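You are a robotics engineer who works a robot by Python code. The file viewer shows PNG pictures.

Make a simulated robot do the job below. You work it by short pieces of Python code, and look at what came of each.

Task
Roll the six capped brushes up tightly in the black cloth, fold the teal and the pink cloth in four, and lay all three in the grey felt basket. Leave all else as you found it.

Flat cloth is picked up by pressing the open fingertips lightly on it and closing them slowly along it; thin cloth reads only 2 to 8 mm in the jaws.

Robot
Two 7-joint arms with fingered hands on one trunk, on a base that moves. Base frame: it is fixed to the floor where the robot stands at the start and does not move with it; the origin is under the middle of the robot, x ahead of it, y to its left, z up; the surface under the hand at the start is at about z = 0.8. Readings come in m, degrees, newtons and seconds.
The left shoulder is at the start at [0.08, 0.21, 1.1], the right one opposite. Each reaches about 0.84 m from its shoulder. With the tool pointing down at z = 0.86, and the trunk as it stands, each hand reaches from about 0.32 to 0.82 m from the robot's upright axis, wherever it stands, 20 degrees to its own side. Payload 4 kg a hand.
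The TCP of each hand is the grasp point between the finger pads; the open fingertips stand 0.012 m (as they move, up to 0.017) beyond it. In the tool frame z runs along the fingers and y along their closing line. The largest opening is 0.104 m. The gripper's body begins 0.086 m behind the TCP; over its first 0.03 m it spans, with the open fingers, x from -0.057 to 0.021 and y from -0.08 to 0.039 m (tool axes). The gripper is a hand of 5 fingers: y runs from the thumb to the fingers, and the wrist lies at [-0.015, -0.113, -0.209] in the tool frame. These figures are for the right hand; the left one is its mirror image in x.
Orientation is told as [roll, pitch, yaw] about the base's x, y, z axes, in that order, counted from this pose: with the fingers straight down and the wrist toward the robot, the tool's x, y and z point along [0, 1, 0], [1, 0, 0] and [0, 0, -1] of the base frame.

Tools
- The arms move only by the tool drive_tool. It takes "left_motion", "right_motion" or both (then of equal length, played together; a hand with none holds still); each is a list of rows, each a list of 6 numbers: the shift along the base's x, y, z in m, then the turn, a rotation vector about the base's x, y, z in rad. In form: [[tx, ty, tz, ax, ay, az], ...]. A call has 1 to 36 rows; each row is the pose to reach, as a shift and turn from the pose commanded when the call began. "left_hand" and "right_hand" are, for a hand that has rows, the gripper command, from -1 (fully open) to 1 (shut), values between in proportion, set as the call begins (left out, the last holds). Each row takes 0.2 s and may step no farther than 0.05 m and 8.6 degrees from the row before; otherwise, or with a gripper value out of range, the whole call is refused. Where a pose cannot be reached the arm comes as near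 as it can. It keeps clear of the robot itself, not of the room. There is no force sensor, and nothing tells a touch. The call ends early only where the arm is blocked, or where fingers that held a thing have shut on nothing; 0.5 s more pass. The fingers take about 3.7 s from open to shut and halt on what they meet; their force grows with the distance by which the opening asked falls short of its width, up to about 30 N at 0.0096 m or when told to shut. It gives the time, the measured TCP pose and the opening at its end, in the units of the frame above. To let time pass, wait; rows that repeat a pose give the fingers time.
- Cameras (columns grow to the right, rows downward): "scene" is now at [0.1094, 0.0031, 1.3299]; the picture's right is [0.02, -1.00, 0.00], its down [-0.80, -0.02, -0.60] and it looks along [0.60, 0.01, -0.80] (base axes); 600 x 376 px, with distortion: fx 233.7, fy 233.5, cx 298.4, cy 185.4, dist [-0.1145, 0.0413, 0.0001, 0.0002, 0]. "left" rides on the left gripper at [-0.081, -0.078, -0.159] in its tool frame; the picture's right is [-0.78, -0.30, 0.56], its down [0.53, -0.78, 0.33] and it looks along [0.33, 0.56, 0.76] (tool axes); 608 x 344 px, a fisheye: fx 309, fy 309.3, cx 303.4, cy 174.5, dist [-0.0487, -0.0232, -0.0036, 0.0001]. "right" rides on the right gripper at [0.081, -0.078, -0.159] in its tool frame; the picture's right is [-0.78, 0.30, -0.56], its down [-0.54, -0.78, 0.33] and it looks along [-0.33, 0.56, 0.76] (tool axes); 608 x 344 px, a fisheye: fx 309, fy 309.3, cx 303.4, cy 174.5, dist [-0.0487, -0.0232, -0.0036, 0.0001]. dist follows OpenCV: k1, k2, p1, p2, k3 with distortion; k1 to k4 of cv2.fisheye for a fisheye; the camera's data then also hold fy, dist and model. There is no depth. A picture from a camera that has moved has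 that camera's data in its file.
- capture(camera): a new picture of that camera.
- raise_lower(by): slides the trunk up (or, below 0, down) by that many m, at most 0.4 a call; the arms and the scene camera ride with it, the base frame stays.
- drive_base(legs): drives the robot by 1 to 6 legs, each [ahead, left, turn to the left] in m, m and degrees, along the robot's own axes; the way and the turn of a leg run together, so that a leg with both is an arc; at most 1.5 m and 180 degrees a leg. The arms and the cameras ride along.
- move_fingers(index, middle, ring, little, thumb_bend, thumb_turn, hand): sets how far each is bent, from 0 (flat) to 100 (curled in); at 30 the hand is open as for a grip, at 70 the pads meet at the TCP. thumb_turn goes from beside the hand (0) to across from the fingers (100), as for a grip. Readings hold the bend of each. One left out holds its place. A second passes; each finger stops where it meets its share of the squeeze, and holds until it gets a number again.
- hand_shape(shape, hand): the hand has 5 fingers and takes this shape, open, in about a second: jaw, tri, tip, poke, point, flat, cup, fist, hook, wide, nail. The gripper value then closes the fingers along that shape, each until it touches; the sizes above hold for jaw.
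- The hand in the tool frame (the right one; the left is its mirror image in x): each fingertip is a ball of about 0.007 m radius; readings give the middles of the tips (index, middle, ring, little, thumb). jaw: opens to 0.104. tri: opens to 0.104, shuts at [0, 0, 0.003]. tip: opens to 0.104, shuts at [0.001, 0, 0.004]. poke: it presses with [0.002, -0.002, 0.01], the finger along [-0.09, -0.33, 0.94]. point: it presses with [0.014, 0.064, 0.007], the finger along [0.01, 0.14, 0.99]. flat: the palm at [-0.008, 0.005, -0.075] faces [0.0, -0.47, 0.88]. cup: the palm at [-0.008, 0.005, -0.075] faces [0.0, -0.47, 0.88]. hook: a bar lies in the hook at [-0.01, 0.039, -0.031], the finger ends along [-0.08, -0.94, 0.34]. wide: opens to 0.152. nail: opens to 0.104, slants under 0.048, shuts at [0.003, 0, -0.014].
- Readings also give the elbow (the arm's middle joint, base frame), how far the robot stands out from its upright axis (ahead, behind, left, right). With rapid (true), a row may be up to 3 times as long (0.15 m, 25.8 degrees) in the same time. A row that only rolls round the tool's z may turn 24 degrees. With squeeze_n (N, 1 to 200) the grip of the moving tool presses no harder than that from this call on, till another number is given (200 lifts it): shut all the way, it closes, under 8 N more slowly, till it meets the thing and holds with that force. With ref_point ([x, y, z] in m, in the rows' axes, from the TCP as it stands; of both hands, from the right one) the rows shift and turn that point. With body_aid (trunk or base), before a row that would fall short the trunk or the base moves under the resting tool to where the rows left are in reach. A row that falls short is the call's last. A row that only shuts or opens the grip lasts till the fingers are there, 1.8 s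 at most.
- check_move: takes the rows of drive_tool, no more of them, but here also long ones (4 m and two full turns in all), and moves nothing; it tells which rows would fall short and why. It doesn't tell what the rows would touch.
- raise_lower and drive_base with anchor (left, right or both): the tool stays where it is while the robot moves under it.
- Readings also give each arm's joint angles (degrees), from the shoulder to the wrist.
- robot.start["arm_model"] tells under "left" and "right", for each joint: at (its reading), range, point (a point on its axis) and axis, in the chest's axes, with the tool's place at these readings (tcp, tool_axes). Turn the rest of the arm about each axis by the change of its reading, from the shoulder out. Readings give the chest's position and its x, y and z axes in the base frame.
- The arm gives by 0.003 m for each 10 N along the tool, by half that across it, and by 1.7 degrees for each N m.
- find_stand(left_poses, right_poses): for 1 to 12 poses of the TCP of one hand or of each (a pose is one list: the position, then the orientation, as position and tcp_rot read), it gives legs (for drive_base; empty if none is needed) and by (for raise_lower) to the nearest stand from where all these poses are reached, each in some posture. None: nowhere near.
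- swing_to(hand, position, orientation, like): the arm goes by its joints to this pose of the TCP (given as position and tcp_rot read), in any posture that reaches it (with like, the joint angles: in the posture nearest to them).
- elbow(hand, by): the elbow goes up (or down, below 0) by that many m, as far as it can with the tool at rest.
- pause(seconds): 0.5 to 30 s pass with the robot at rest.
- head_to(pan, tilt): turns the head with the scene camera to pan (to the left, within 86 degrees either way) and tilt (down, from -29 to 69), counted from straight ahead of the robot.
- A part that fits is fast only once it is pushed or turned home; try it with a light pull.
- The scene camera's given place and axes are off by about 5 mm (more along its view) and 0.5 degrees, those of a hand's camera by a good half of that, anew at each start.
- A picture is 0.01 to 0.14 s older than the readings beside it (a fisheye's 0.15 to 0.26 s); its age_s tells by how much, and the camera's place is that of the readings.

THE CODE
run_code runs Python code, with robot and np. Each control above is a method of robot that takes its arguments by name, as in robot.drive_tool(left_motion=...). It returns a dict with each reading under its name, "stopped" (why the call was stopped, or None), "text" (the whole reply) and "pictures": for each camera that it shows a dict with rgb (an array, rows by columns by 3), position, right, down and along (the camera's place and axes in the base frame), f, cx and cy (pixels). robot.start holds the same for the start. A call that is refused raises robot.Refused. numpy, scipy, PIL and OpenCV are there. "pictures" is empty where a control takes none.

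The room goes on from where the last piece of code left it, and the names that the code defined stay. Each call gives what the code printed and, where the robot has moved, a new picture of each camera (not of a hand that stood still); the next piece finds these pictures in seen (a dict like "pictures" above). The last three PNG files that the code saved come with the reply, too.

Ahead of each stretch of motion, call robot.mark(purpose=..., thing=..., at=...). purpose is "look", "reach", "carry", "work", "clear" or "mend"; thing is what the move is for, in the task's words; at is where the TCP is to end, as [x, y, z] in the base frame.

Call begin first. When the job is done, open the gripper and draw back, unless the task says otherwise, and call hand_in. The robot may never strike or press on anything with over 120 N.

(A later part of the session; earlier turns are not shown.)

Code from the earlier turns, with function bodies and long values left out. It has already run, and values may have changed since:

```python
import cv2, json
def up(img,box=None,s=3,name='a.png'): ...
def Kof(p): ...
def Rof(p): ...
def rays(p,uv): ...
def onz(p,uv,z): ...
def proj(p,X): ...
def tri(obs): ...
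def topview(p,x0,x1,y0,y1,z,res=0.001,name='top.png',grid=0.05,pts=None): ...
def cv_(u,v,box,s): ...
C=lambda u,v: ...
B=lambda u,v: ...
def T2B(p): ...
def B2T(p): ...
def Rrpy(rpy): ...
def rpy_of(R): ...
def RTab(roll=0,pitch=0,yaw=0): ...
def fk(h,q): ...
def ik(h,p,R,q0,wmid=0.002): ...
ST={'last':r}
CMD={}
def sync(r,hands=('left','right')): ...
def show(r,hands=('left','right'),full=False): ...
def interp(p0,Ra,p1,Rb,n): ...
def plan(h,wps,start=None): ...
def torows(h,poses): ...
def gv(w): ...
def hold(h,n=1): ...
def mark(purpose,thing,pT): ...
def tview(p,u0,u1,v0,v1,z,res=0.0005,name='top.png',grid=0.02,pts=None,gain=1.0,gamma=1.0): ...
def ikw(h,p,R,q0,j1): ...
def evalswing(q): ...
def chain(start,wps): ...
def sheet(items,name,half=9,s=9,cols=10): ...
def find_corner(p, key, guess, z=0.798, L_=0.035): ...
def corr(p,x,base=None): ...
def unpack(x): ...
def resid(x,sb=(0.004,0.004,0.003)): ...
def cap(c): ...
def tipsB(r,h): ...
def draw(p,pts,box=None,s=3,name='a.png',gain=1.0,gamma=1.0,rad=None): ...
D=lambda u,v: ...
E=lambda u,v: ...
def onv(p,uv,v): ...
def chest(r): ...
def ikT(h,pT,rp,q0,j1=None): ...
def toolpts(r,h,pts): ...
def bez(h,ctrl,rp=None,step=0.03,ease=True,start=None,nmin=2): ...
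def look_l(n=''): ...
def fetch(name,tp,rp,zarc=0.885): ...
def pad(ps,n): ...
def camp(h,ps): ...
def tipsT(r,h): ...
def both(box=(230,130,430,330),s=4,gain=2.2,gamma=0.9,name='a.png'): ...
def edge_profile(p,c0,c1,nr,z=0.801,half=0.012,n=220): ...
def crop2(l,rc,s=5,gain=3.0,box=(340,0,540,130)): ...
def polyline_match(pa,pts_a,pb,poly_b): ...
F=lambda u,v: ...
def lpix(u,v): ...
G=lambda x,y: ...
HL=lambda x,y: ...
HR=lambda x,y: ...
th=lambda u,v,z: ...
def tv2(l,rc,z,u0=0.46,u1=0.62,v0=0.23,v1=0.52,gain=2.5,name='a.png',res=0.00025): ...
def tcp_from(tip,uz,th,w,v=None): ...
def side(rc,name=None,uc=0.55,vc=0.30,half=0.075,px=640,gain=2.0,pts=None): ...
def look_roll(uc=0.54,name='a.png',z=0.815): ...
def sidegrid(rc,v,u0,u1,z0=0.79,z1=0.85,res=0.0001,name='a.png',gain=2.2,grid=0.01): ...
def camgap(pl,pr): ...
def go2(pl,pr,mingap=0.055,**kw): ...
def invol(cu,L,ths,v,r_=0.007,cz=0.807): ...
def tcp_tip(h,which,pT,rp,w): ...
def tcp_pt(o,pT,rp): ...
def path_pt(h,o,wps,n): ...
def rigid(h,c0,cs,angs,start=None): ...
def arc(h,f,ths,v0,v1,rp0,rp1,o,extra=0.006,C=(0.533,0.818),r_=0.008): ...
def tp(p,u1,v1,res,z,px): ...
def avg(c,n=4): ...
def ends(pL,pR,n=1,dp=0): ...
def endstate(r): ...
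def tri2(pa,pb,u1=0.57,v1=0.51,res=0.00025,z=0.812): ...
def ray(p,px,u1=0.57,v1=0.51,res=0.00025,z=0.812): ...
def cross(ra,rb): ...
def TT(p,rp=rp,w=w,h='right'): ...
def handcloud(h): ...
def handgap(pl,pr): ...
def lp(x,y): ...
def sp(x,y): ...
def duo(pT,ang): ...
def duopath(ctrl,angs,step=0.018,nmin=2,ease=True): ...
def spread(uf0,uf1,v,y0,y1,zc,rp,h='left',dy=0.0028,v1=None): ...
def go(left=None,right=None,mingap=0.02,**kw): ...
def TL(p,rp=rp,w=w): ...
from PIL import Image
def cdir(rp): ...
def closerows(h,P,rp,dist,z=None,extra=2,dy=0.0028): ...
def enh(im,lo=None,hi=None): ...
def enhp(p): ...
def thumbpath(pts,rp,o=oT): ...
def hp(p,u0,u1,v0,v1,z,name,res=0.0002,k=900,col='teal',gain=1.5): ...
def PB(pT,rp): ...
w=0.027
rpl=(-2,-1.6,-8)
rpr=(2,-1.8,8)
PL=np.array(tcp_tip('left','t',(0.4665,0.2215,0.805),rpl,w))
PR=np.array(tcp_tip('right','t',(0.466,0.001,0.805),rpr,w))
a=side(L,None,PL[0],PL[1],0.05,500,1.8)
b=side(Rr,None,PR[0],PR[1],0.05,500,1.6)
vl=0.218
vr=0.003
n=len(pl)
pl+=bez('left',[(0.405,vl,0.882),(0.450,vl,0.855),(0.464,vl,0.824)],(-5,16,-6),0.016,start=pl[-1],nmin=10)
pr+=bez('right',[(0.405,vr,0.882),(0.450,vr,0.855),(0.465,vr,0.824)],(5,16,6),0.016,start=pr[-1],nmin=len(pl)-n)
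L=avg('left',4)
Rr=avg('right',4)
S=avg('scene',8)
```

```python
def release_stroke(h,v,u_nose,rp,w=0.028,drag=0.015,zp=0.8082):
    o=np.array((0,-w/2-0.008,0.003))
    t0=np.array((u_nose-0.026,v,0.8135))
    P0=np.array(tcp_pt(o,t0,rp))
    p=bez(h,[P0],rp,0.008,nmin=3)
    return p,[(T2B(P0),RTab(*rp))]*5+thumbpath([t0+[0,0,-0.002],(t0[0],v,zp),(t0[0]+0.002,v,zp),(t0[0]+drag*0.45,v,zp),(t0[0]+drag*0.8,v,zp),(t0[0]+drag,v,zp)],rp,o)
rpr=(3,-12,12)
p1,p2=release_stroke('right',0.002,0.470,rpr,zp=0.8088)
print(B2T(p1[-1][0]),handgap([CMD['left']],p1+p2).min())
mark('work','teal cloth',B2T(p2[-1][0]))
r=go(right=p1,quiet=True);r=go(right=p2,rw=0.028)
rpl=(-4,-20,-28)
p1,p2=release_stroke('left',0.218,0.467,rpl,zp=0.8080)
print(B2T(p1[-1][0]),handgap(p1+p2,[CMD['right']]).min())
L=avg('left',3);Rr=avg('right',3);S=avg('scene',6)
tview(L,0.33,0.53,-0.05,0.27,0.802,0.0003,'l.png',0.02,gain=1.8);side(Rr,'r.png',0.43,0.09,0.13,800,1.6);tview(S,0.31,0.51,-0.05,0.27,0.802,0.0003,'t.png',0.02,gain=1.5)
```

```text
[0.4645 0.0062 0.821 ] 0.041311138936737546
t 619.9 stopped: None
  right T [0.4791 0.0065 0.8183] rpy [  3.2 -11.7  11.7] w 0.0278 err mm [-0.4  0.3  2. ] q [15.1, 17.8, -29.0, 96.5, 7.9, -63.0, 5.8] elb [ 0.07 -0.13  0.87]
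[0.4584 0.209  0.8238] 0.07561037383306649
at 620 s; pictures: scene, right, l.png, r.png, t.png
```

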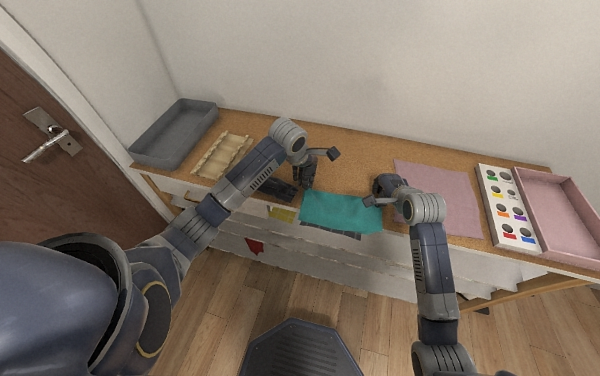

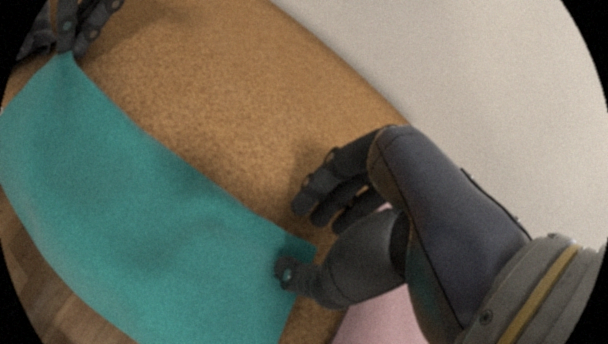

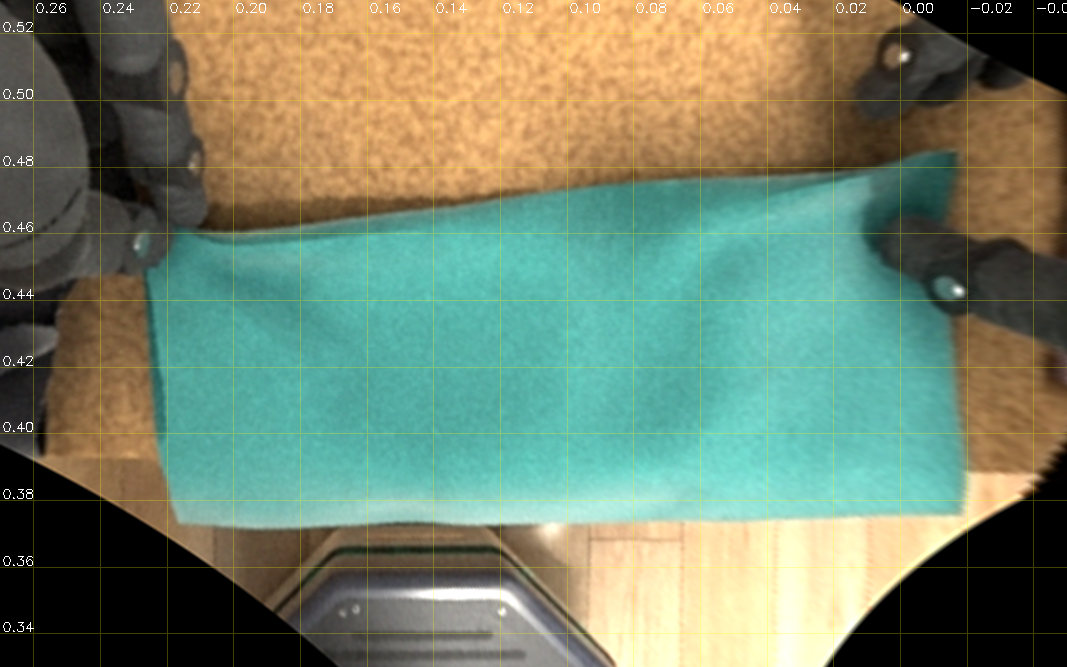

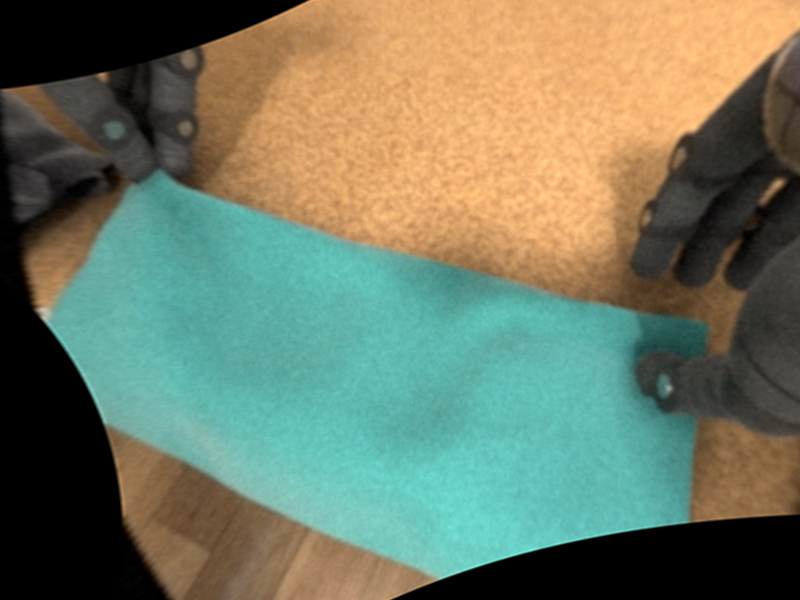

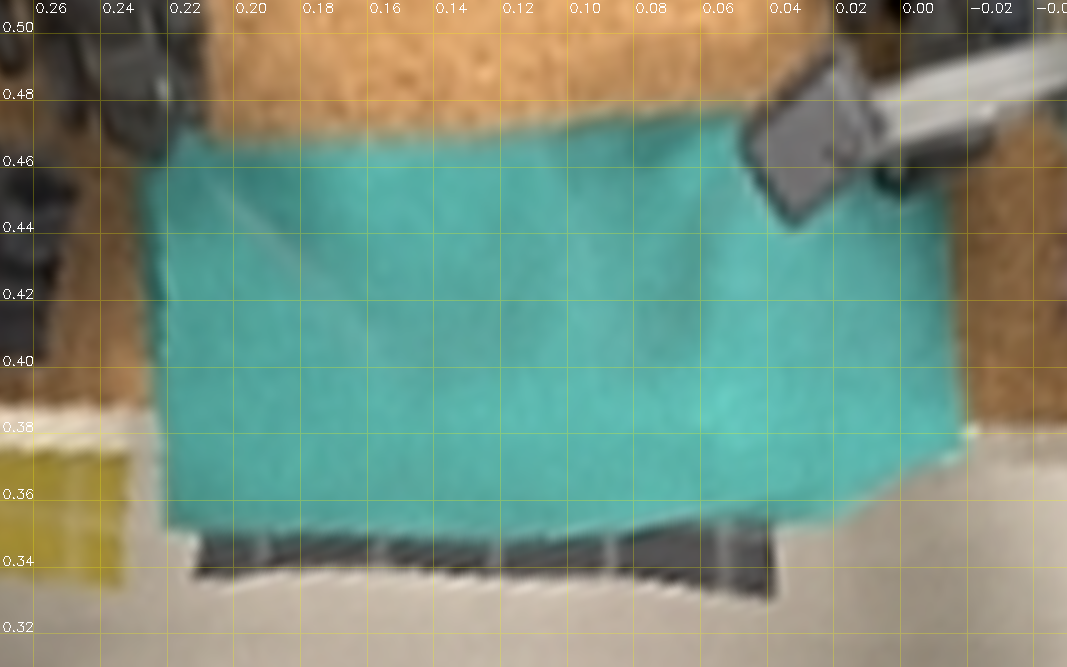

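```python
P=B2T(CMD['right'][0])
pr=plan('right',[(P+[0,0,0.008],None,0.008)])
pr+=bez('right',[(0.47,-0.01,0.88),(0.36,-0.07,0.88),(0.335,-0.075,0.80)],(0,-55,35),0.03,start=pr[-1])
c=robot.check_move(right_motion=torows('right',pr));print(len(pr),c['text'][:400])
print(np.array([B2T(p) for p,_ in pr]).round(3))
print(handgap([CMD['left']],pr).min())
```

```text
11 every row is in reach
right fingertips at the last pose, as now bent (base frame): [[0.334, -0.103, 0.815], [0.342, -0.118, 0.815], [0.347, -0.135, 0.818], [0.346, -0.152, 0.826], [0.314, -0.121, 0.78]]
[[ 0.479  0.006  0.824]
 [ 0.476  0.002  0.835]
 [ 0.467 -0.006  0.848]
 [ 0.45  -0.017  0.858]
 [ 0.429 -0.03   0.863]
 [ 0.405 -0.043  0.862]
 [ 0.382 -0.055  0.855]
 [ 0.363 -0.064  0.842]
 [ 0.348 -0.071  0.826]
 [ 0.339 -0.074  0.811]
 [ 0.335 -0.075  0.8  ]]
0.08213138568623392
at 620 s; pictures: scene
```

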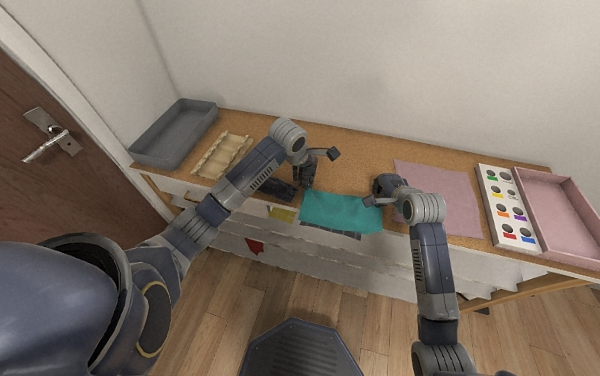

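```python
mark('reach','teal cloth',(0.335,-0.075,0.80))
r=go(right=pr,rw=0.045)
Rr=avg('right',10);S=avg('scene',6);L=avg('left',4)
print(B2T(Rr['position']))
draw(Rr,None,None,2,'r.png',1.5)
def look(p,c,half,name,px=800,gain=1.6,asp=0.7):
    o=p['position'];a=T2B(c)-o;dist=np.linalg.norm(a);a/=dist
    rt=np.cross(a,[0,0,1.]);rt/=np.linalg.norm(rt);dn=np.cross(a,rt)
    X,Y=np.meshgrid(np.linspace(-half,half,px),np.linspace(-half*asp,half*asp,int(px*asp)))
    uv=proj(p,(o+a*dist+X[...,None]*rt+Y[...,None]*dn).reshape(-1,3)).reshape(X.shape+(2,)).astype(np.float32)
    im=cv2.remap(np.clip(p['rgb']*gain,0,255).astype(np.uint8),uv[...,0],uv[...,1],cv2.INTER_CUBIC)
    if name: Image.fromarray(im).save(name)
    return im
look(Rr,(0.39,0.06,0.795),0.10,'a.png',1000)
tview(S,0.31,0.51,-0.05,0.27,0.802,0.0003,'t.png',0.02,gain=1.5);
```

```text
t 622.6 stopped: None
  right T [ 0.3346 -0.076   0.8002] rpy [ -0.3 -55.1  35.1] w 0.0449 err mm [-0.4 -1.   0.2] q [43.0, -17.3, -1.8, 93.2, 95.3, -76.5, -105.3] elb [-0.08 -0.03  0.88]
[ 0.1469 -0.1057  0.824 ]
at 623 s; pictures: scene, right, r.png, a.png, t.png
```

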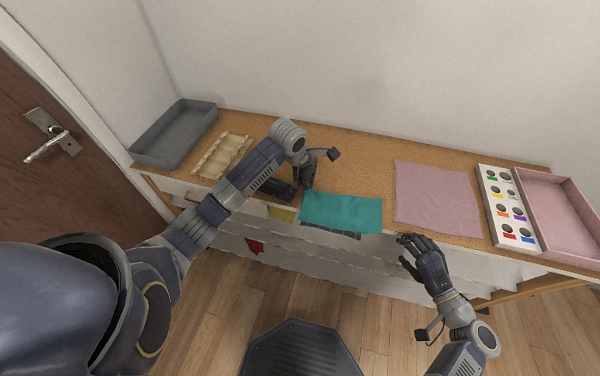

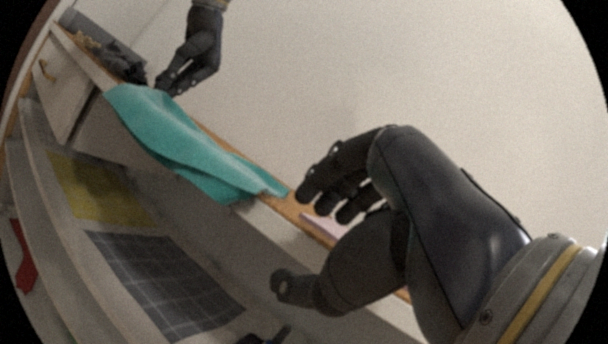

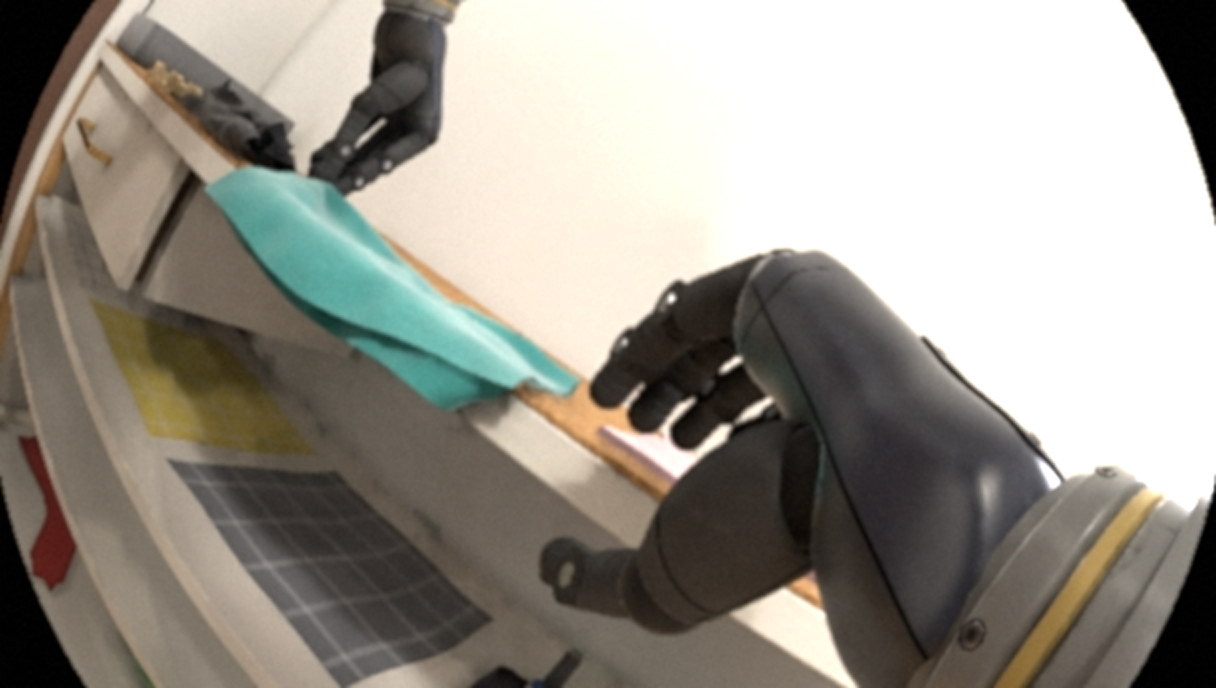

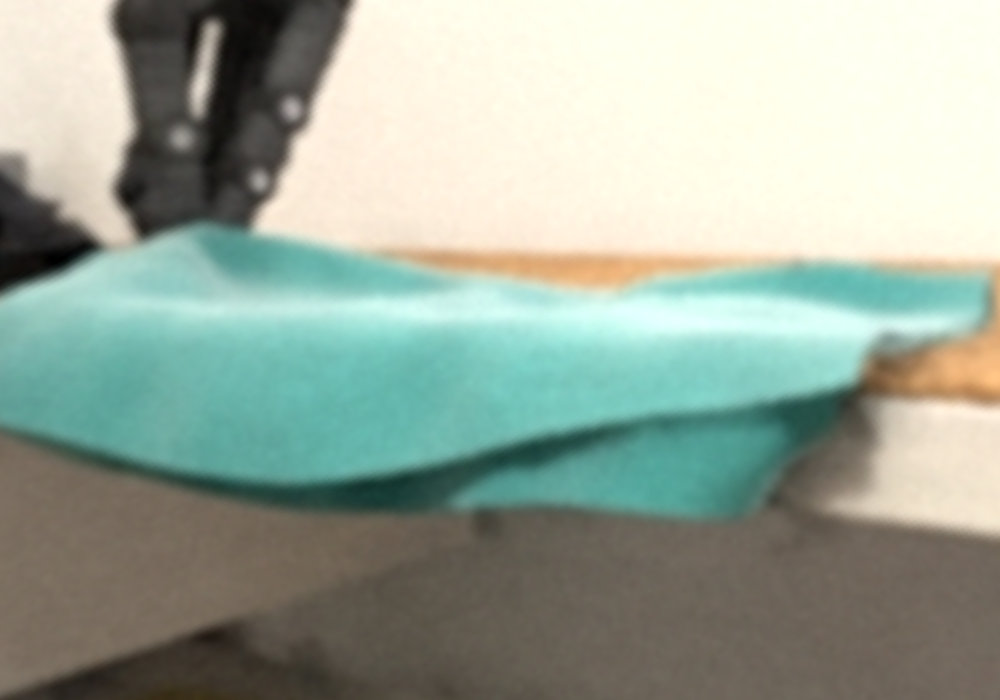

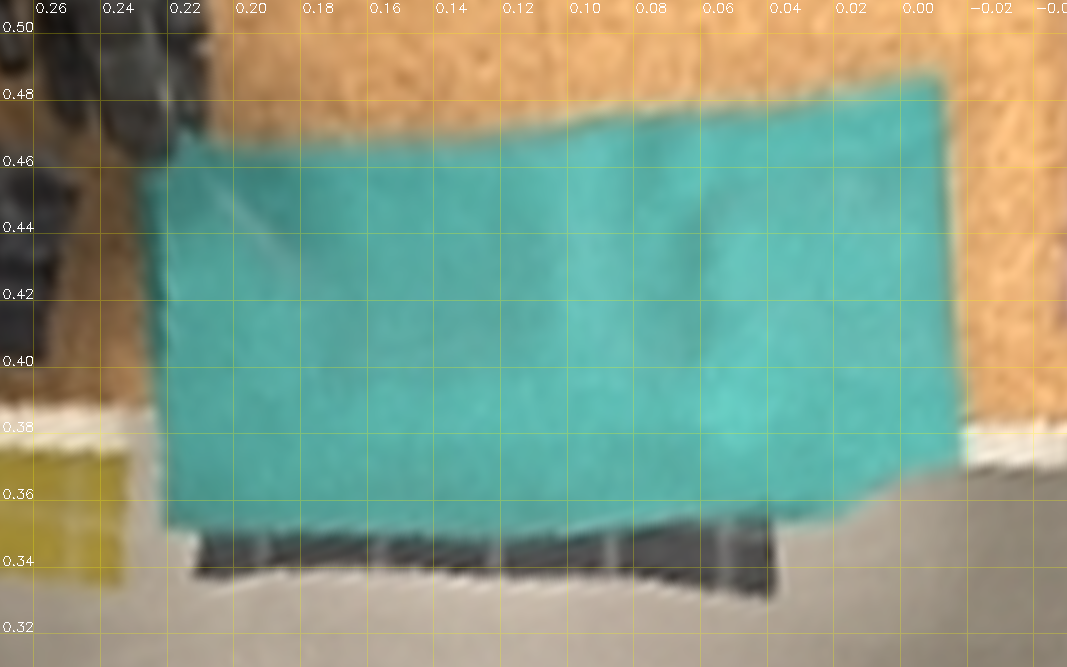

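```python
w=0.062;rp=(0,-52,20)
oF=np.array((-0.003,w/2+0.0072,0.004));oTh=np.array((0,-w/2-0.008,0.003))
f0=np.array((0.416,0.006,0.8090))
P0=np.array(tcp_pt(oF,f0,rp));print(P0,tcp_pt(-oTh,P0,rp))
pr=bez('right',[(0.36,-0.02,0.80),P0+[0,0,0.018],P0+[0,0,0.004]],rp,0.02,nmin=5)
pr+=thumbpath([f0,f0+[-0.002,0,0],f0+[-0.007,0.001,0],f0+[-0.012,0.002,0],f0+[-0.015,0.002,0],f0+[-0.015,0.002,0.008]],rp,oF)
t0=np.array((0.377,0.105,0.757));rp2=(0,-56,15)
P1=np.array(tcp_pt(oTh,t0,rp2));print(P1,tcp_pt(-oF,P1,rp2))
pr+=bez('right',[(0.355,0.03,0.792),P1+[-0.045,0,0.003],P1+[-0.015,0,0]],rp2,0.022,start=pr[-1])
th=np.array([B2T(p+R@oTh) for p,R in pr]);fi=np.array([B2T(p+R@oF) for p,R in pr]);print(np.c_[th,fi].round(3))
c=robot.check_move(right_motion=torows('right',pr));print(len(pr),c['text'][:400],handgap([CMD['left']],pr).min())
```

```text
[ 0.3899 -0.0003  0.7814] (np.float64(0.36957073918524774), np.float64(-0.007706335618124229), np.float64(0.7487812312968868))
[0.3957 0.11   0.791 ] (np.float64(0.4202759664962477), np.float64(0.11348993173311564), np.float64(0.8204425076977785))
[[ 0.322 -0.078  0.766  0.362 -0.055  0.829]
 [ 0.328 -0.065  0.767  0.369 -0.044  0.829]
 [ 0.336 -0.05   0.766  0.378 -0.03   0.828]
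 [ 0.346 -0.034  0.766  0.39  -0.016  0.827]
 [ 0.357 -0.021  0.764  0.402 -0.004  0.825]
 [ 0.366 -0.011  0.76   0.412  0.004  0.82 ]
 [ 0.37  -0.008  0.753  0.416  0.006  0.813]
 [ 0.37  -0.008  0.749  0.416  0.006  0.809]
 [ 0.368 -0.008  0.749  0.414  0.006  0.809]
 [ 0.363 -0.007  0.749  0.409  0.007  0.809]
 [ 0.358 -0.006  0.749  0.404  0.008  0.809]
 [ 0.355 -0.006  0.749  0.401  0.008  0.809]
 [ 0.355 -0.006  0.757  0.401  0.008  0.817]
 [ 0.35   0.002  0.757  0.396  0.016  0.818]
 [ 0.345  0.016  0.758  0.391  0.029  0.819]
 [ 0.341  0.034  0.758  0.387  0.045  0.82 ]
 [ 0.34   0.053  0.759  0.385  0.064  0.821]
 [ 0.341  0.073  0.759  0.385  0.083  0.821]
 [ 0.345  0.09   0.759  0.389  0.1    0.822]
 [ 0.353  0.102  0.758  0.397  0.111  0.821]
 [ 0.362  0.105  0.757  0.405  0.113  0.82 ]]
21 every row is in reach
right fingertips at the last pose, as now bent (base frame): [[0.41, 0.071, 0.813], [0.412, 0.054, 0.814], [0.411, 0.037, 0.816], [0.405, 0.021, 0.824], [0.376, 0.06, 0.764]] 0.08990341483658769
at 623 s; pictures: scene
```

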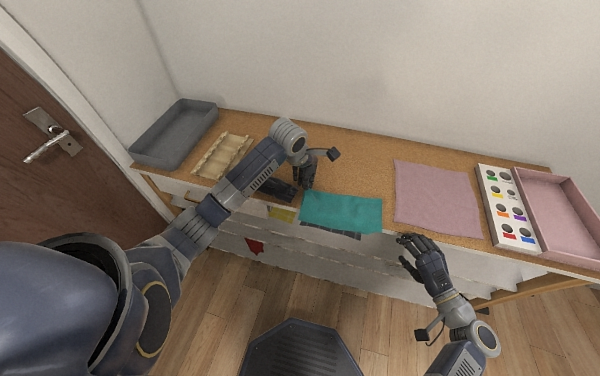

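```python
w=0.068
oF=np.array((-0.003,w/2+0.0072,0.004));oTh=np.array((0,-w/2-0.008,0.003))
P0=np.array(tcp_pt(oF,f0,rp))
pr=bez('right',[(0.355,-0.02,0.80),P0+[0,0,0.02],P0+[0,0,0.004]],rp,0.02,nmin=5)
pr+=thumbpath([f0,f0+[-0.002,0,0],f0+[-0.007,0.001,0],f0+[-0.012,0.002,0],f0+[-0.015,0.002,0],f0+[-0.015,0.002,0.010]],rp,oF)
P1=np.array(tcp_pt(oTh,t0,rp2))
pr+=bez('right',[(0.35,0.03,0.795),P1+[-0.05,0,0.002],P1+[-0.015,0,0]],rp2,0.022,start=pr[-1])
mark('work','teal cloth',P0+[-0.015,0,0])
r=go(right=pr,rw=w,full=True)
print(tipsT(r,'right'))
Rr=avg('right',8);S=avg('scene',6);L=avg('left',4)
look(Rr,(0.385,0.105,0.79),0.11,'a.png',1000)
tview(S,0.31,0.51,-0.05,0.27,0.802,0.0003,'t.png',0.02,gain=1.5);tview(L,0.33,0.53,-0.05,0.27,0.802,0.0003,'l.png',0.02,gain=1.8)
print(B2T(Rr['position']))
```

```text
t 628.0 stopped: None
  right T [0.3821 0.111  0.7936] rpy [ -0.2 -56.   15.1] w 0.0686 err mm [-0.2  0.5  0.1] q [78.0, -53.4, -39.5, 88.7, 90.8, -54.5, -145.0] elb [-0.06  0.14  1.  ]
    tips [[0.0064, 0.0413, 0.004], [-0.0114, 0.0415, 0.0046], [-0.0279, 0.0421, 0.0003], [-0.0431, 0.0425, -0.0124], [-0.0004, -0.0414, 0.0026]] [44.0, 44.0, 44.0, 44.0, 44.0, 99.0]
[[0.406  0.124  0.8256]
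 [0.4111 0.107  0.8255]
 [0.4123 0.0902 0.8284]
 [0.4062 0.0729 0.8359]
 [0.3619 0.1051 0.7578]]
[0.1953 0.1472 0.8147]
at 628 s; pictures: scene, right, a.png, t.png, l.png
```

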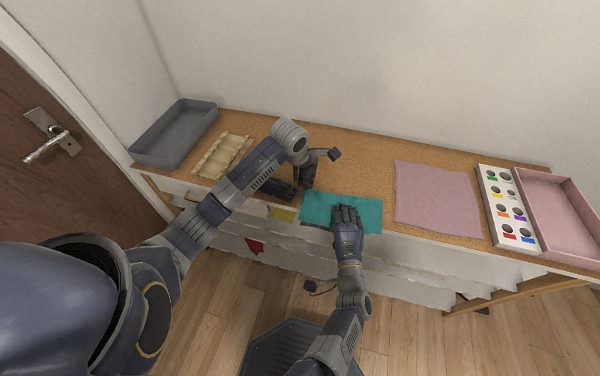

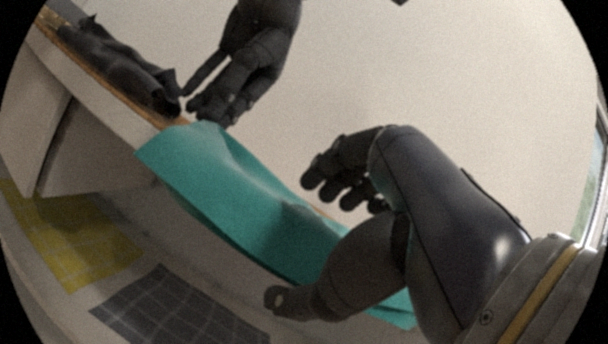

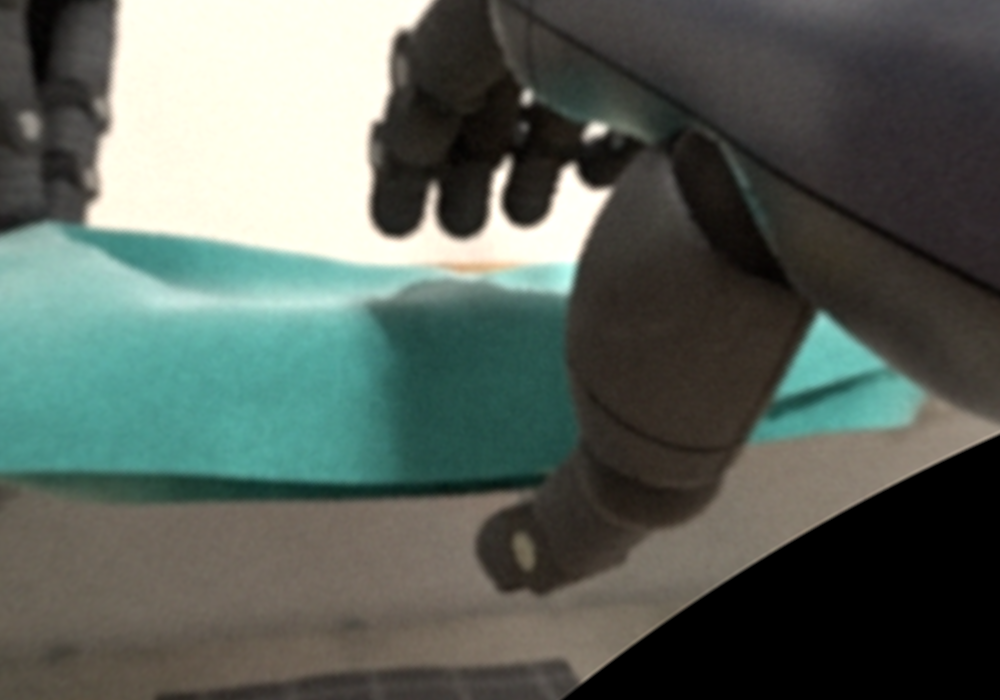

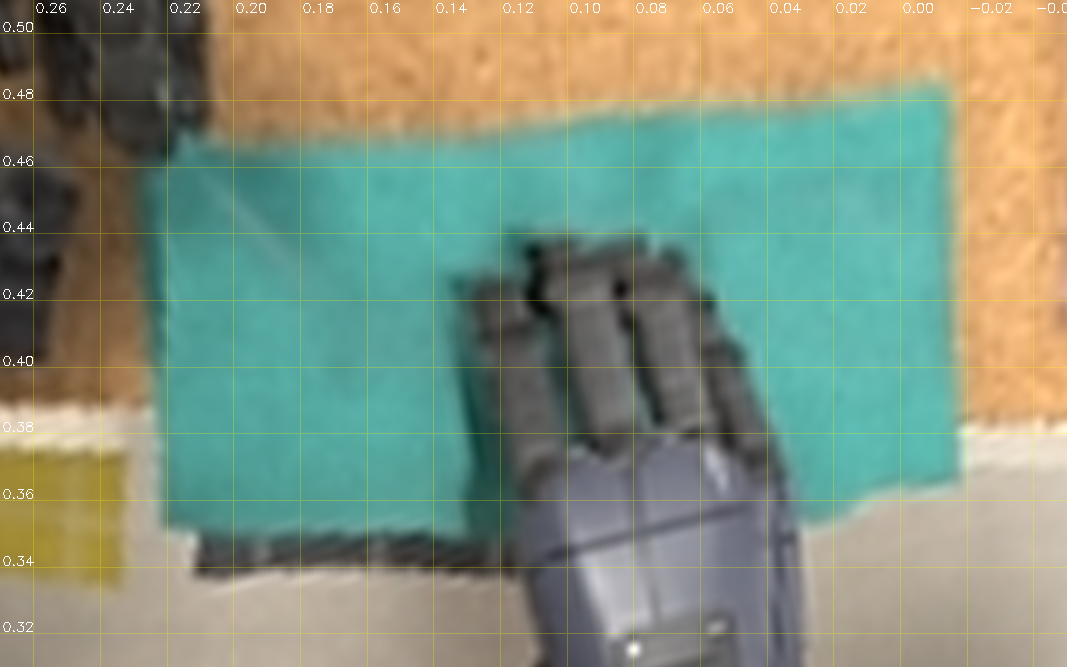

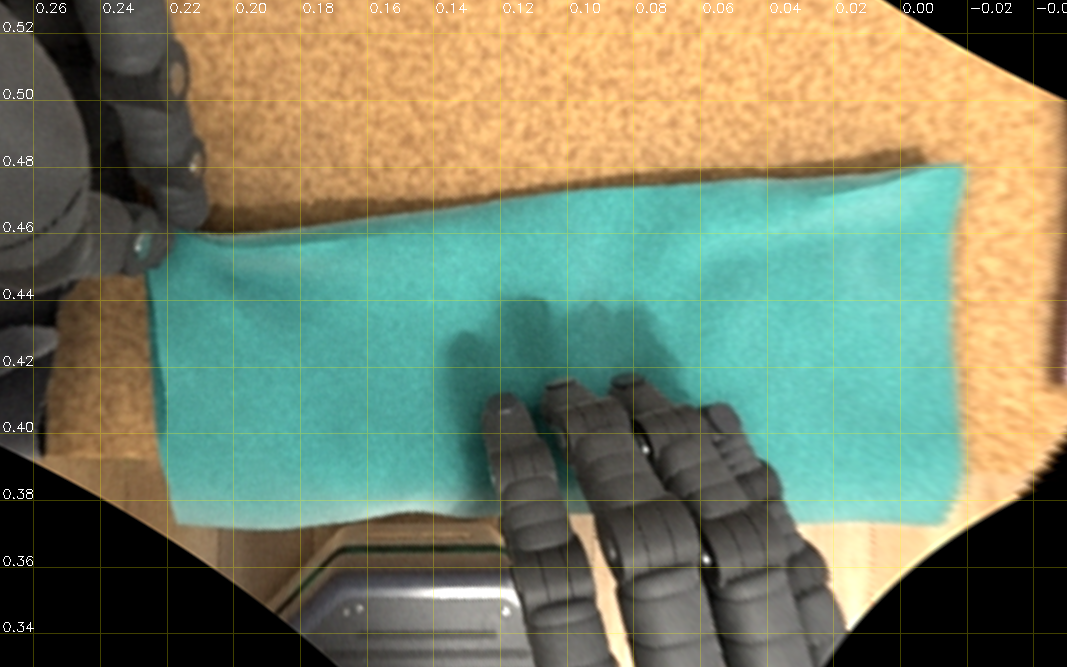

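```python
r=ST['last'];cp=np.array(r['chest position']);cR=np.array(r['chest axes']).T
print([ (j['range']) for j in robot.start['arm_model']['right']['joints']] if 'joints' in robot.start['arm_model']['right'] else robot.start['arm_model']['right'])
q0=r['right_joint angles']
for pT,rp in [((0.382,0.111,0.7936),(0,-56,15)),((0.372,0.107,0.925),(0,-50,20)),((0.372,0.06,0.83),(0,-50,20))]:
    print(pT)
    for j1 in (90,70,50,30,10,-10):
        for qs in (q0,[j1,-10,-30,110,20,-30,-20]):
            q,e,ea,pts=ikT('right',pT,rp,[j1]+list(qs[1:]),j1)
            if e<0.003: print('  ',np.round(q),round(e,4),pts.round(2)[3],pts.round(2)[5]);break
```

```text
{'at': [-0.9, 67.48, -39.98, 77.88, 18.96, -101.78, 40.45], 'range': [[-107.0, 107.0], [-66.0, 124.0], [-147.0, 147.0], [2.0, 147.0], [-164.0, 164.0], [-115.0, 115.0], [-172.0, 172.0]], 'point': [[0.0774, -0.2114, 0.07], [0.0775, -0.2113, 0.0], [0.1607, -0.2099, -0.0343], [0.3493, -0.2197, -0.1284], [0.3774, -0.1564, -0.0591], [0.4732, -0.0268, 0.0661], [0.5156, -0.0268, 0.0103]], 'axis': [[0.0022, 0.0012, -1.0], [0.0157, -0.9999, -0.0011], [0.9245, 0.0149, -0.3809], [0.2567, -0.7631, 0.5932], [0.4696, 0.6349, 0.6135], [0.5173, -0.761, 0.3916], [0.6046, 0.0011, -0.7965]], 'slides': [False, False, False, False, False, False, False], 'tcp': [0.5874, -0.0116, -0.1428], 'tool_axes': [[-0.0006, 1.0, 0.0009], [1.0, 0.0006, 0.0035], [0.0035, 0.0009, -1.0]]}
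(0.382, 0.111, 0.7936)
   [  90.  -61.  -34.   88.   79.  -67. -146.] 0.0 [-0.01  0.17  1.03] [0.16 0.04 0.82]
   [  70.  -48.  -43.   88.  100.  -46. -146.] 0.0 [-0.09  0.11  0.97] [0.16 0.04 0.82]
   [  50.  -34.  -48.   88.  130.  -29. -159.] 0.0 [-0.12  0.02  0.92] [0.16 0.04 0.82]
   [  42.  -30.  -47.   88.  145.  -25. -169.] 0.0002 [-0.13 -0.01  0.91] [0.16 0.03 0.82]
   [  41.  -29.  -47.   89.  146.  -24. -169.] 0.0005 [-0.13 -0.01  0.91] [0.16 0.03 0.82]
   [  40.  -29.  -46.   89.  146.  -24. -169.] 0.0009 [-0.13 -0.01  0.91] [0.16 0.03 0.82]
(0.372, 0.107, 0.925)
   [  71.  -63.  -52.  119.   54.  -46. -108.] 0.0003 [-0.1   0.15  1.04] [0.16 0.01 0.97]
   [  70.  -62.  -53.  119.   54.  -44. -107.] 0.0 [-0.11  0.14  1.03] [0.16 0.01 0.97]
   [ 50. -40. -56. 119.  43. -24. -75.] 0.0 [-0.14  0.04  0.94] [0.16 0.01 0.97]
   [ 30. -25. -50. 119.   6. -16. -25.] 0.0 [-0.13 -0.05  0.9 ] [0.16 0.01 0.97]
   [ 10. -18. -37. 119. -23. -17.  11.] 0.0 [-0.11 -0.1   0.88] [0.16 0.01 0.97]
   [-10. -15. -22. 119. -36. -20.  29.] 0.0 [-0.09 -0.13  0.88] [0.16 0.01 0.97]
(0.372, 0.06, 0.83)
   [  90.  -60.  -36.  106.   63.  -69. -124.] 0.0 [-0.01  0.17  1.03] [ 0.16 -0.03  0.88]
   [  70.  -48.  -40.  106.   74.  -50. -115.] 0.0 [-0.09  0.11  0.97] [ 0.16 -0.03  0.88]
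   [  50.  -37.  -38.  106.   83.  -33. -110.] 0.0 [-0.13  0.03  0.93] [ 0.16 -0.03  0.88]
   [  30.  -29.  -31.  106.   93.  -20. -109.] 0.0 [-0.14 -0.03  0.91] [ 0.16 -0.03  0.88]
   [  10.  -25.  -21.  106.  106.  -10. -116.] 0.0 [-0.14 -0.09  0.9 ] [ 0.16 -0.03  0.88]
   [ -10.  -22.   -9.  106.  161.   -4. -164.] 0.0 [-0.13 -0.13  0.89] [ 0.16 -0.03  0.88]
at 628 s; pictures: none, as the robot has not moved
```

```python
def scoop(h,v,rp0,rp1,w0,ue=0.388,ze=0.802,Rl=0.040,a0=14,off=(0.013,-0.0085)):
    n=int(np.ceil(w0/0.0056));rows=[]
    for i in range(1,n+3):
        s=min(1,i/n);a=np.radians(a0+(92-a0)*s);w=max(0,w0-0.0056*i)
        th=np.array((ue-Rl*np.sin(a)+off[0],v,ze-Rl*np.cos(a)+off[1]))
        rp=tuple(np.array(rp0)+(np.array(rp1)-np.array(rp0))*s)
        rows.append((T2B(tcp_pt((0,-w/2-0.008,0.003),th,rp)),RTab(*rp)))
    return rows
pr=thumbpath([(0.364,0.105,0.7535),(0.376,0.105,0.752),(0.387,0.105,0.752),(0.391,0.105,0.7535)],rp2,oTh)
p2=scoop('right',0.105,rp2,(0,-50,15),0.068)
print(np.array([B2T(p) for p,_ in p2]).round(3))
c=robot.check_move(right_motion=torows('right',pr+p2));print(c['text'][:200],handgap([CMD['left']],pr+p2).min())
mark('reach','teal cloth',B2T(p2[-1][0]))
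r=go(right=pr)
Rr=avg('right',3);a=look(Rr,(0.385,0.105,0.78),0.06,'r.png',600)
r=go(right=p2,rw=0,squeeze_n=18,full=True)
Rr=avg('right',8);S=avg('scene',6);L=avg('left',4)
look(Rr,(0.375,0.115,0.795),0.09,'a.png',900)
tview(L,0.33,0.53,-0.05,0.27,0.802,0.0003,'l.png',0.02,gain=1.8);
```

```text
[[0.406 0.11  0.79 ]
 [0.401 0.11  0.789]
 [0.396 0.109 0.789]
 [0.391 0.109 0.789]
 [0.387 0.109 0.789]
 [0.383 0.108 0.79 ]
 [0.379 0.108 0.791]
 [0.375 0.107 0.792]
 [0.372 0.107 0.794]
 [0.369 0.107 0.795]
 [0.366 0.106 0.797]
 [0.364 0.106 0.799]
 [0.364 0.106 0.803]
 [0.364 0.106 0.803]
 [0.364 0.106 0.803]]
every row is in reach
right fingertips at the last pose, as now bent (base frame): [[0.402, 0.07, 0.832], [0.404, 0.053, 0.832], [0.404, 0.036, 0.835], [0.397, 0.02, 0.845], [0.349, 0.057, 0.769]] 0.08242649468177318
t 629.3 stopped: None
  right T [0.411  0.1107 0.7896] rpy [ -0.2 -56.   15.1] w 0.0686 err mm [-0.3  0.3 -0.4] q [82.8, -50.8, -44.8, 84.8, 89.3, -52.1, -144.2] elb [-0.04  0.13  0.98]
t 632.8 stopped: None
  right T [0.3638 0.106  0.8031] rpy [ -0.2 -50.3  15.3] w 0.0016 err mm [0.  0.2 0.1] q [76.7, -59.6, -36.9, 97.5, 81.1, -52.5, -138.4] elb [-0.07  0.15  1.02]
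    tips [[0.0059, 0.0167, 0.0031], [-0.0104, 0.0155, 0.0028], [-0.0274, 0.0118, -0.0006], [-0.0423, 0.0144, -0.012], [0.0004, 0.0036, 0.0009]] [62.0, 64.0, 67.0, 67.0, 70.0, 100.0]
at 634 s; pictures: scene, right, r.png, a.png, l.png
```

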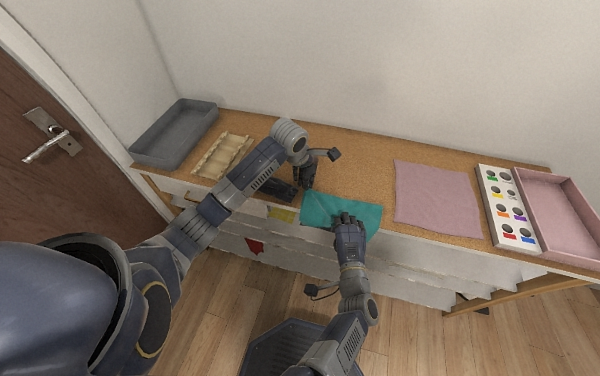

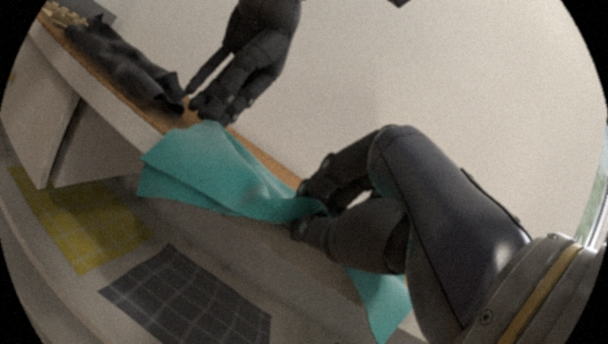

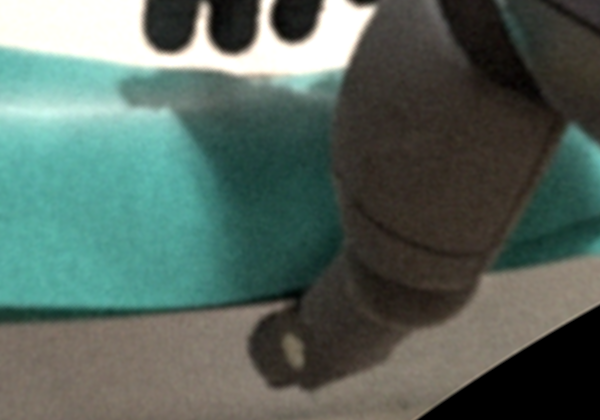

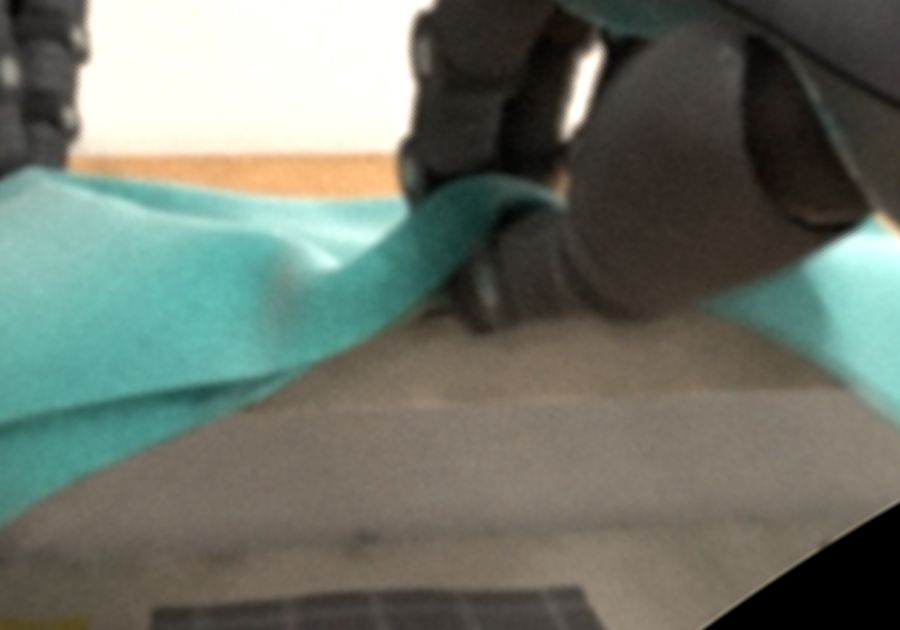

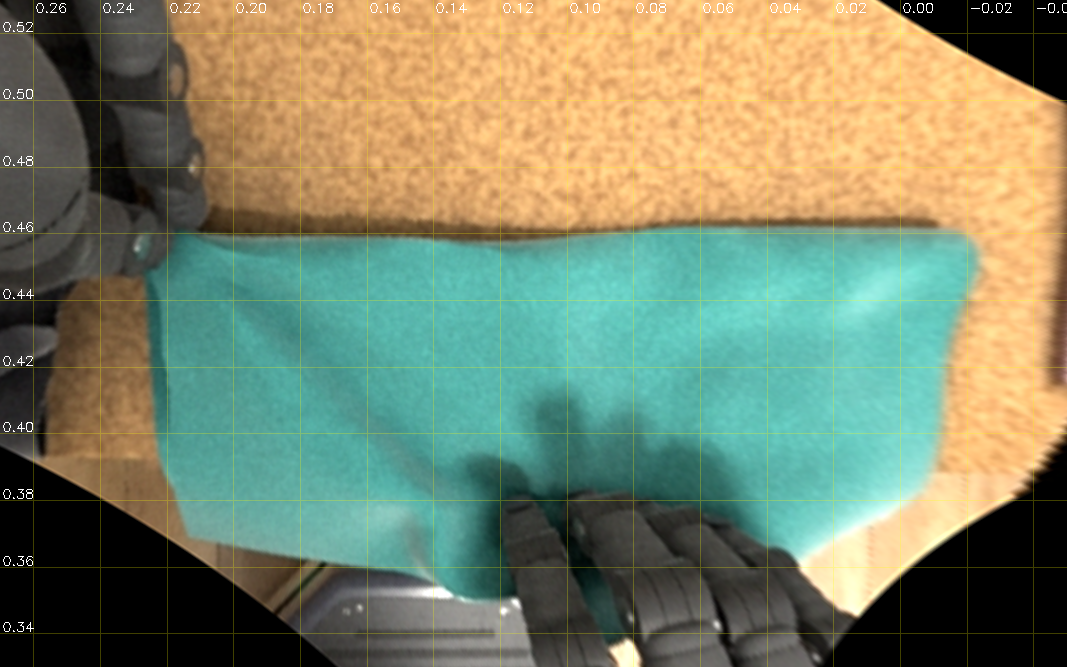

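```python
from PIL import Image
ps=avg('scene',4); pl_=avg('left',3); pr_=avg('right',3)
Image.fromarray(np.clip(ps['rgb'],0,255).astype(np.uint8)).resize((1200,752),Image.LANCZOS).save('s.png')
Image.fromarray(np.clip(pl_['rgb'],0,255).astype(np.uint8)).resize((1216,688),Image.LANCZOS).save('l.png')
Image.fromarray(np.clip(pr_['rgb'],0,255).astype(np.uint8)).resize((1216,688),Image.LANCZOS).save('r.png')
print(CMD)
```

```text
{'left': (array([0.4874, 0.159 , 0.824 ]), array([[ 0.2024,  0.9362, -0.2872],
       [ 0.9757, -0.2179, -0.0227],
       [-0.0838, -0.2756, -0.9576]])), 'right': (array([0.3741, 0.06  , 0.803 ]), array([[-0.1374,  0.6367,  0.7588],
       [ 0.9905,  0.0883,  0.1053],
       [ 0.    ,  0.766 , -0.6428]]))}
at 634 s; pictures: s.png, l.png, r.png
```

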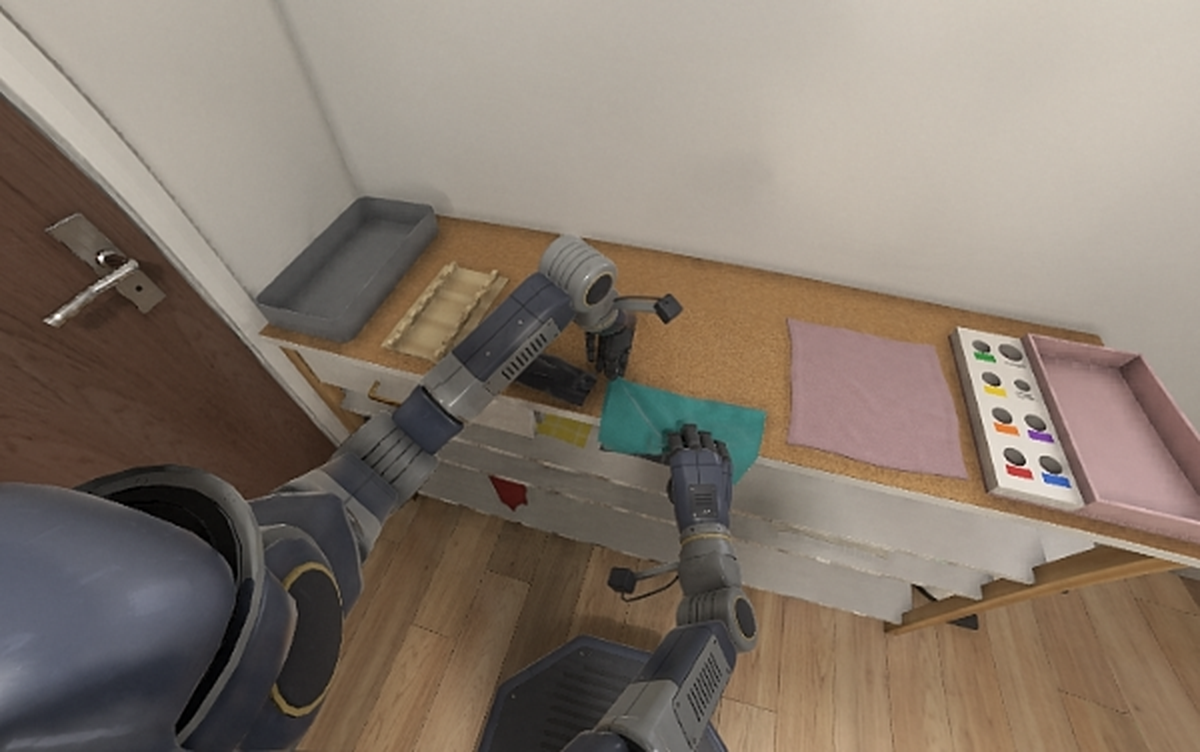

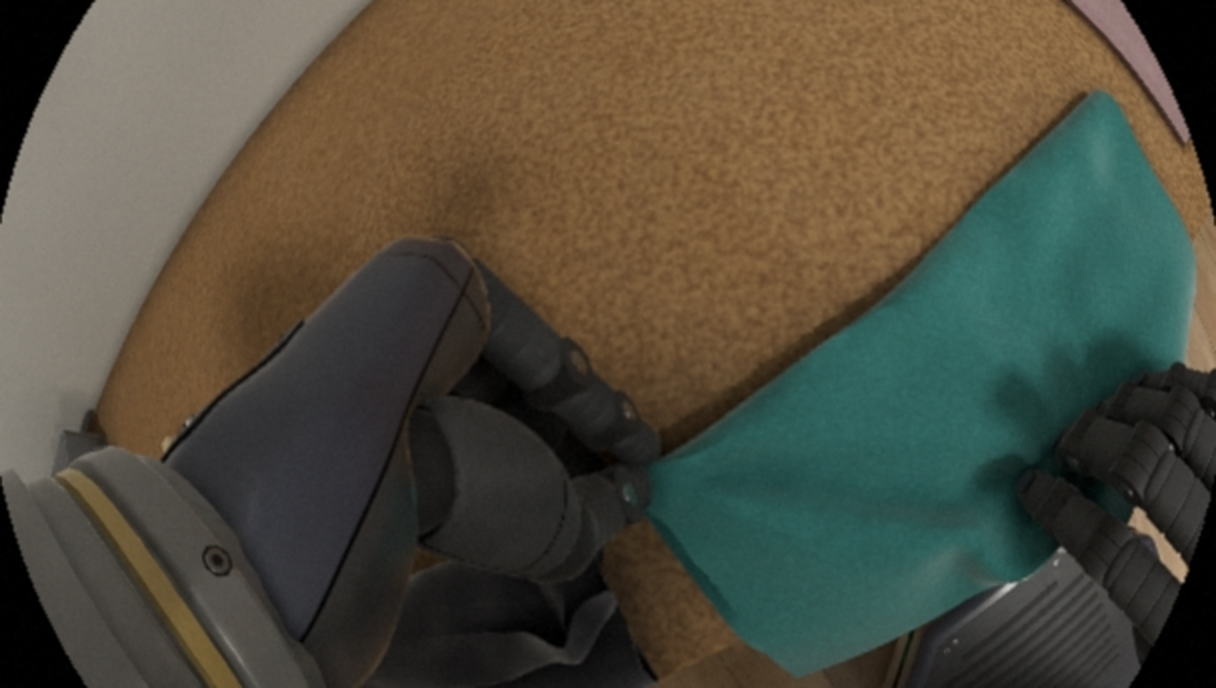

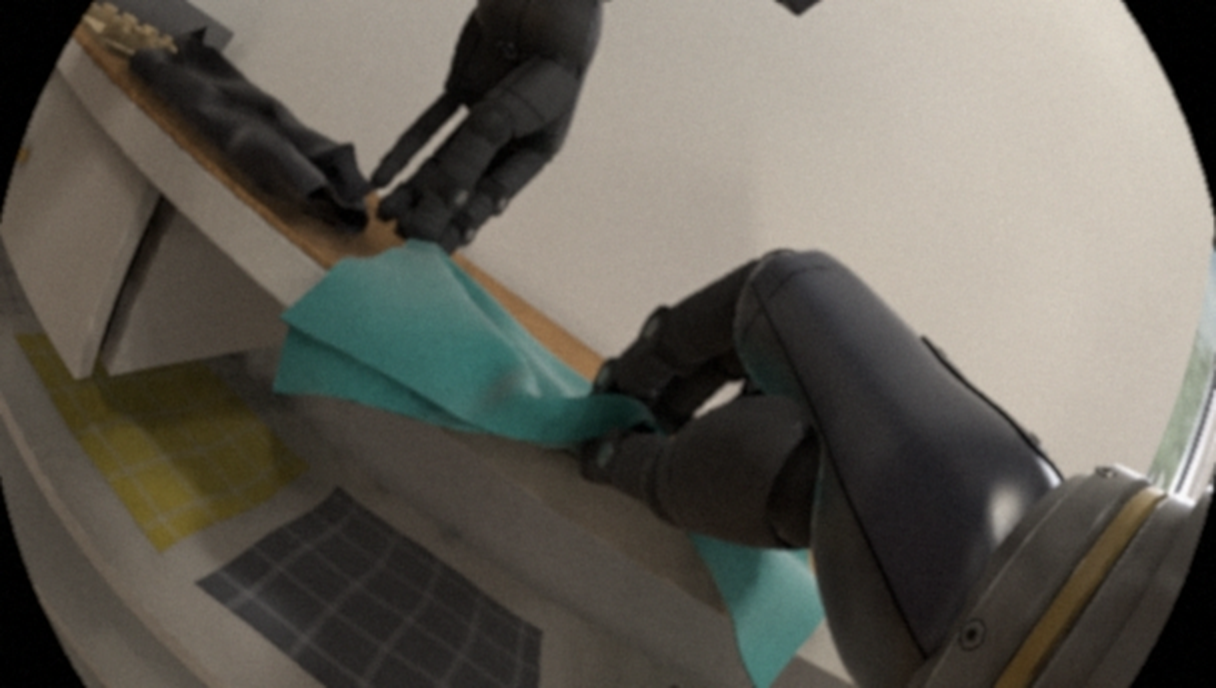

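```python
a=tview(enhp(pl_),0.30,0.52,-0.06,0.28,0.804,0.0004,'a.png',0.02)
b=tview(ps,0.30,0.52,-0.06,0.28,0.804,0.0004,'b.png',0.02,gain=1.3)
look(pr_,(0.37,0.12,0.80),0.07,'c.png',900,1.6)
r=ST['last'];print(tipsT(r,'left').round(4));print(tipsT(r,'right').round(4))
```

```text
[[0.4656 0.2119 0.8194]
 [0.4611 0.2301 0.8215]
 [0.4643 0.2451 0.8218]
 [0.4723 0.262  0.8316]
 [0.4554 0.221  0.8253]]
[[0.3748 0.1151 0.814 ]
 [0.3781 0.0991 0.8133]
 [0.3778 0.0814 0.8126]
 [0.3748 0.0652 0.8219]
 [0.3666 0.1072 0.8053]]
at 634 s; pictures: a.png, b.png, c.png
```

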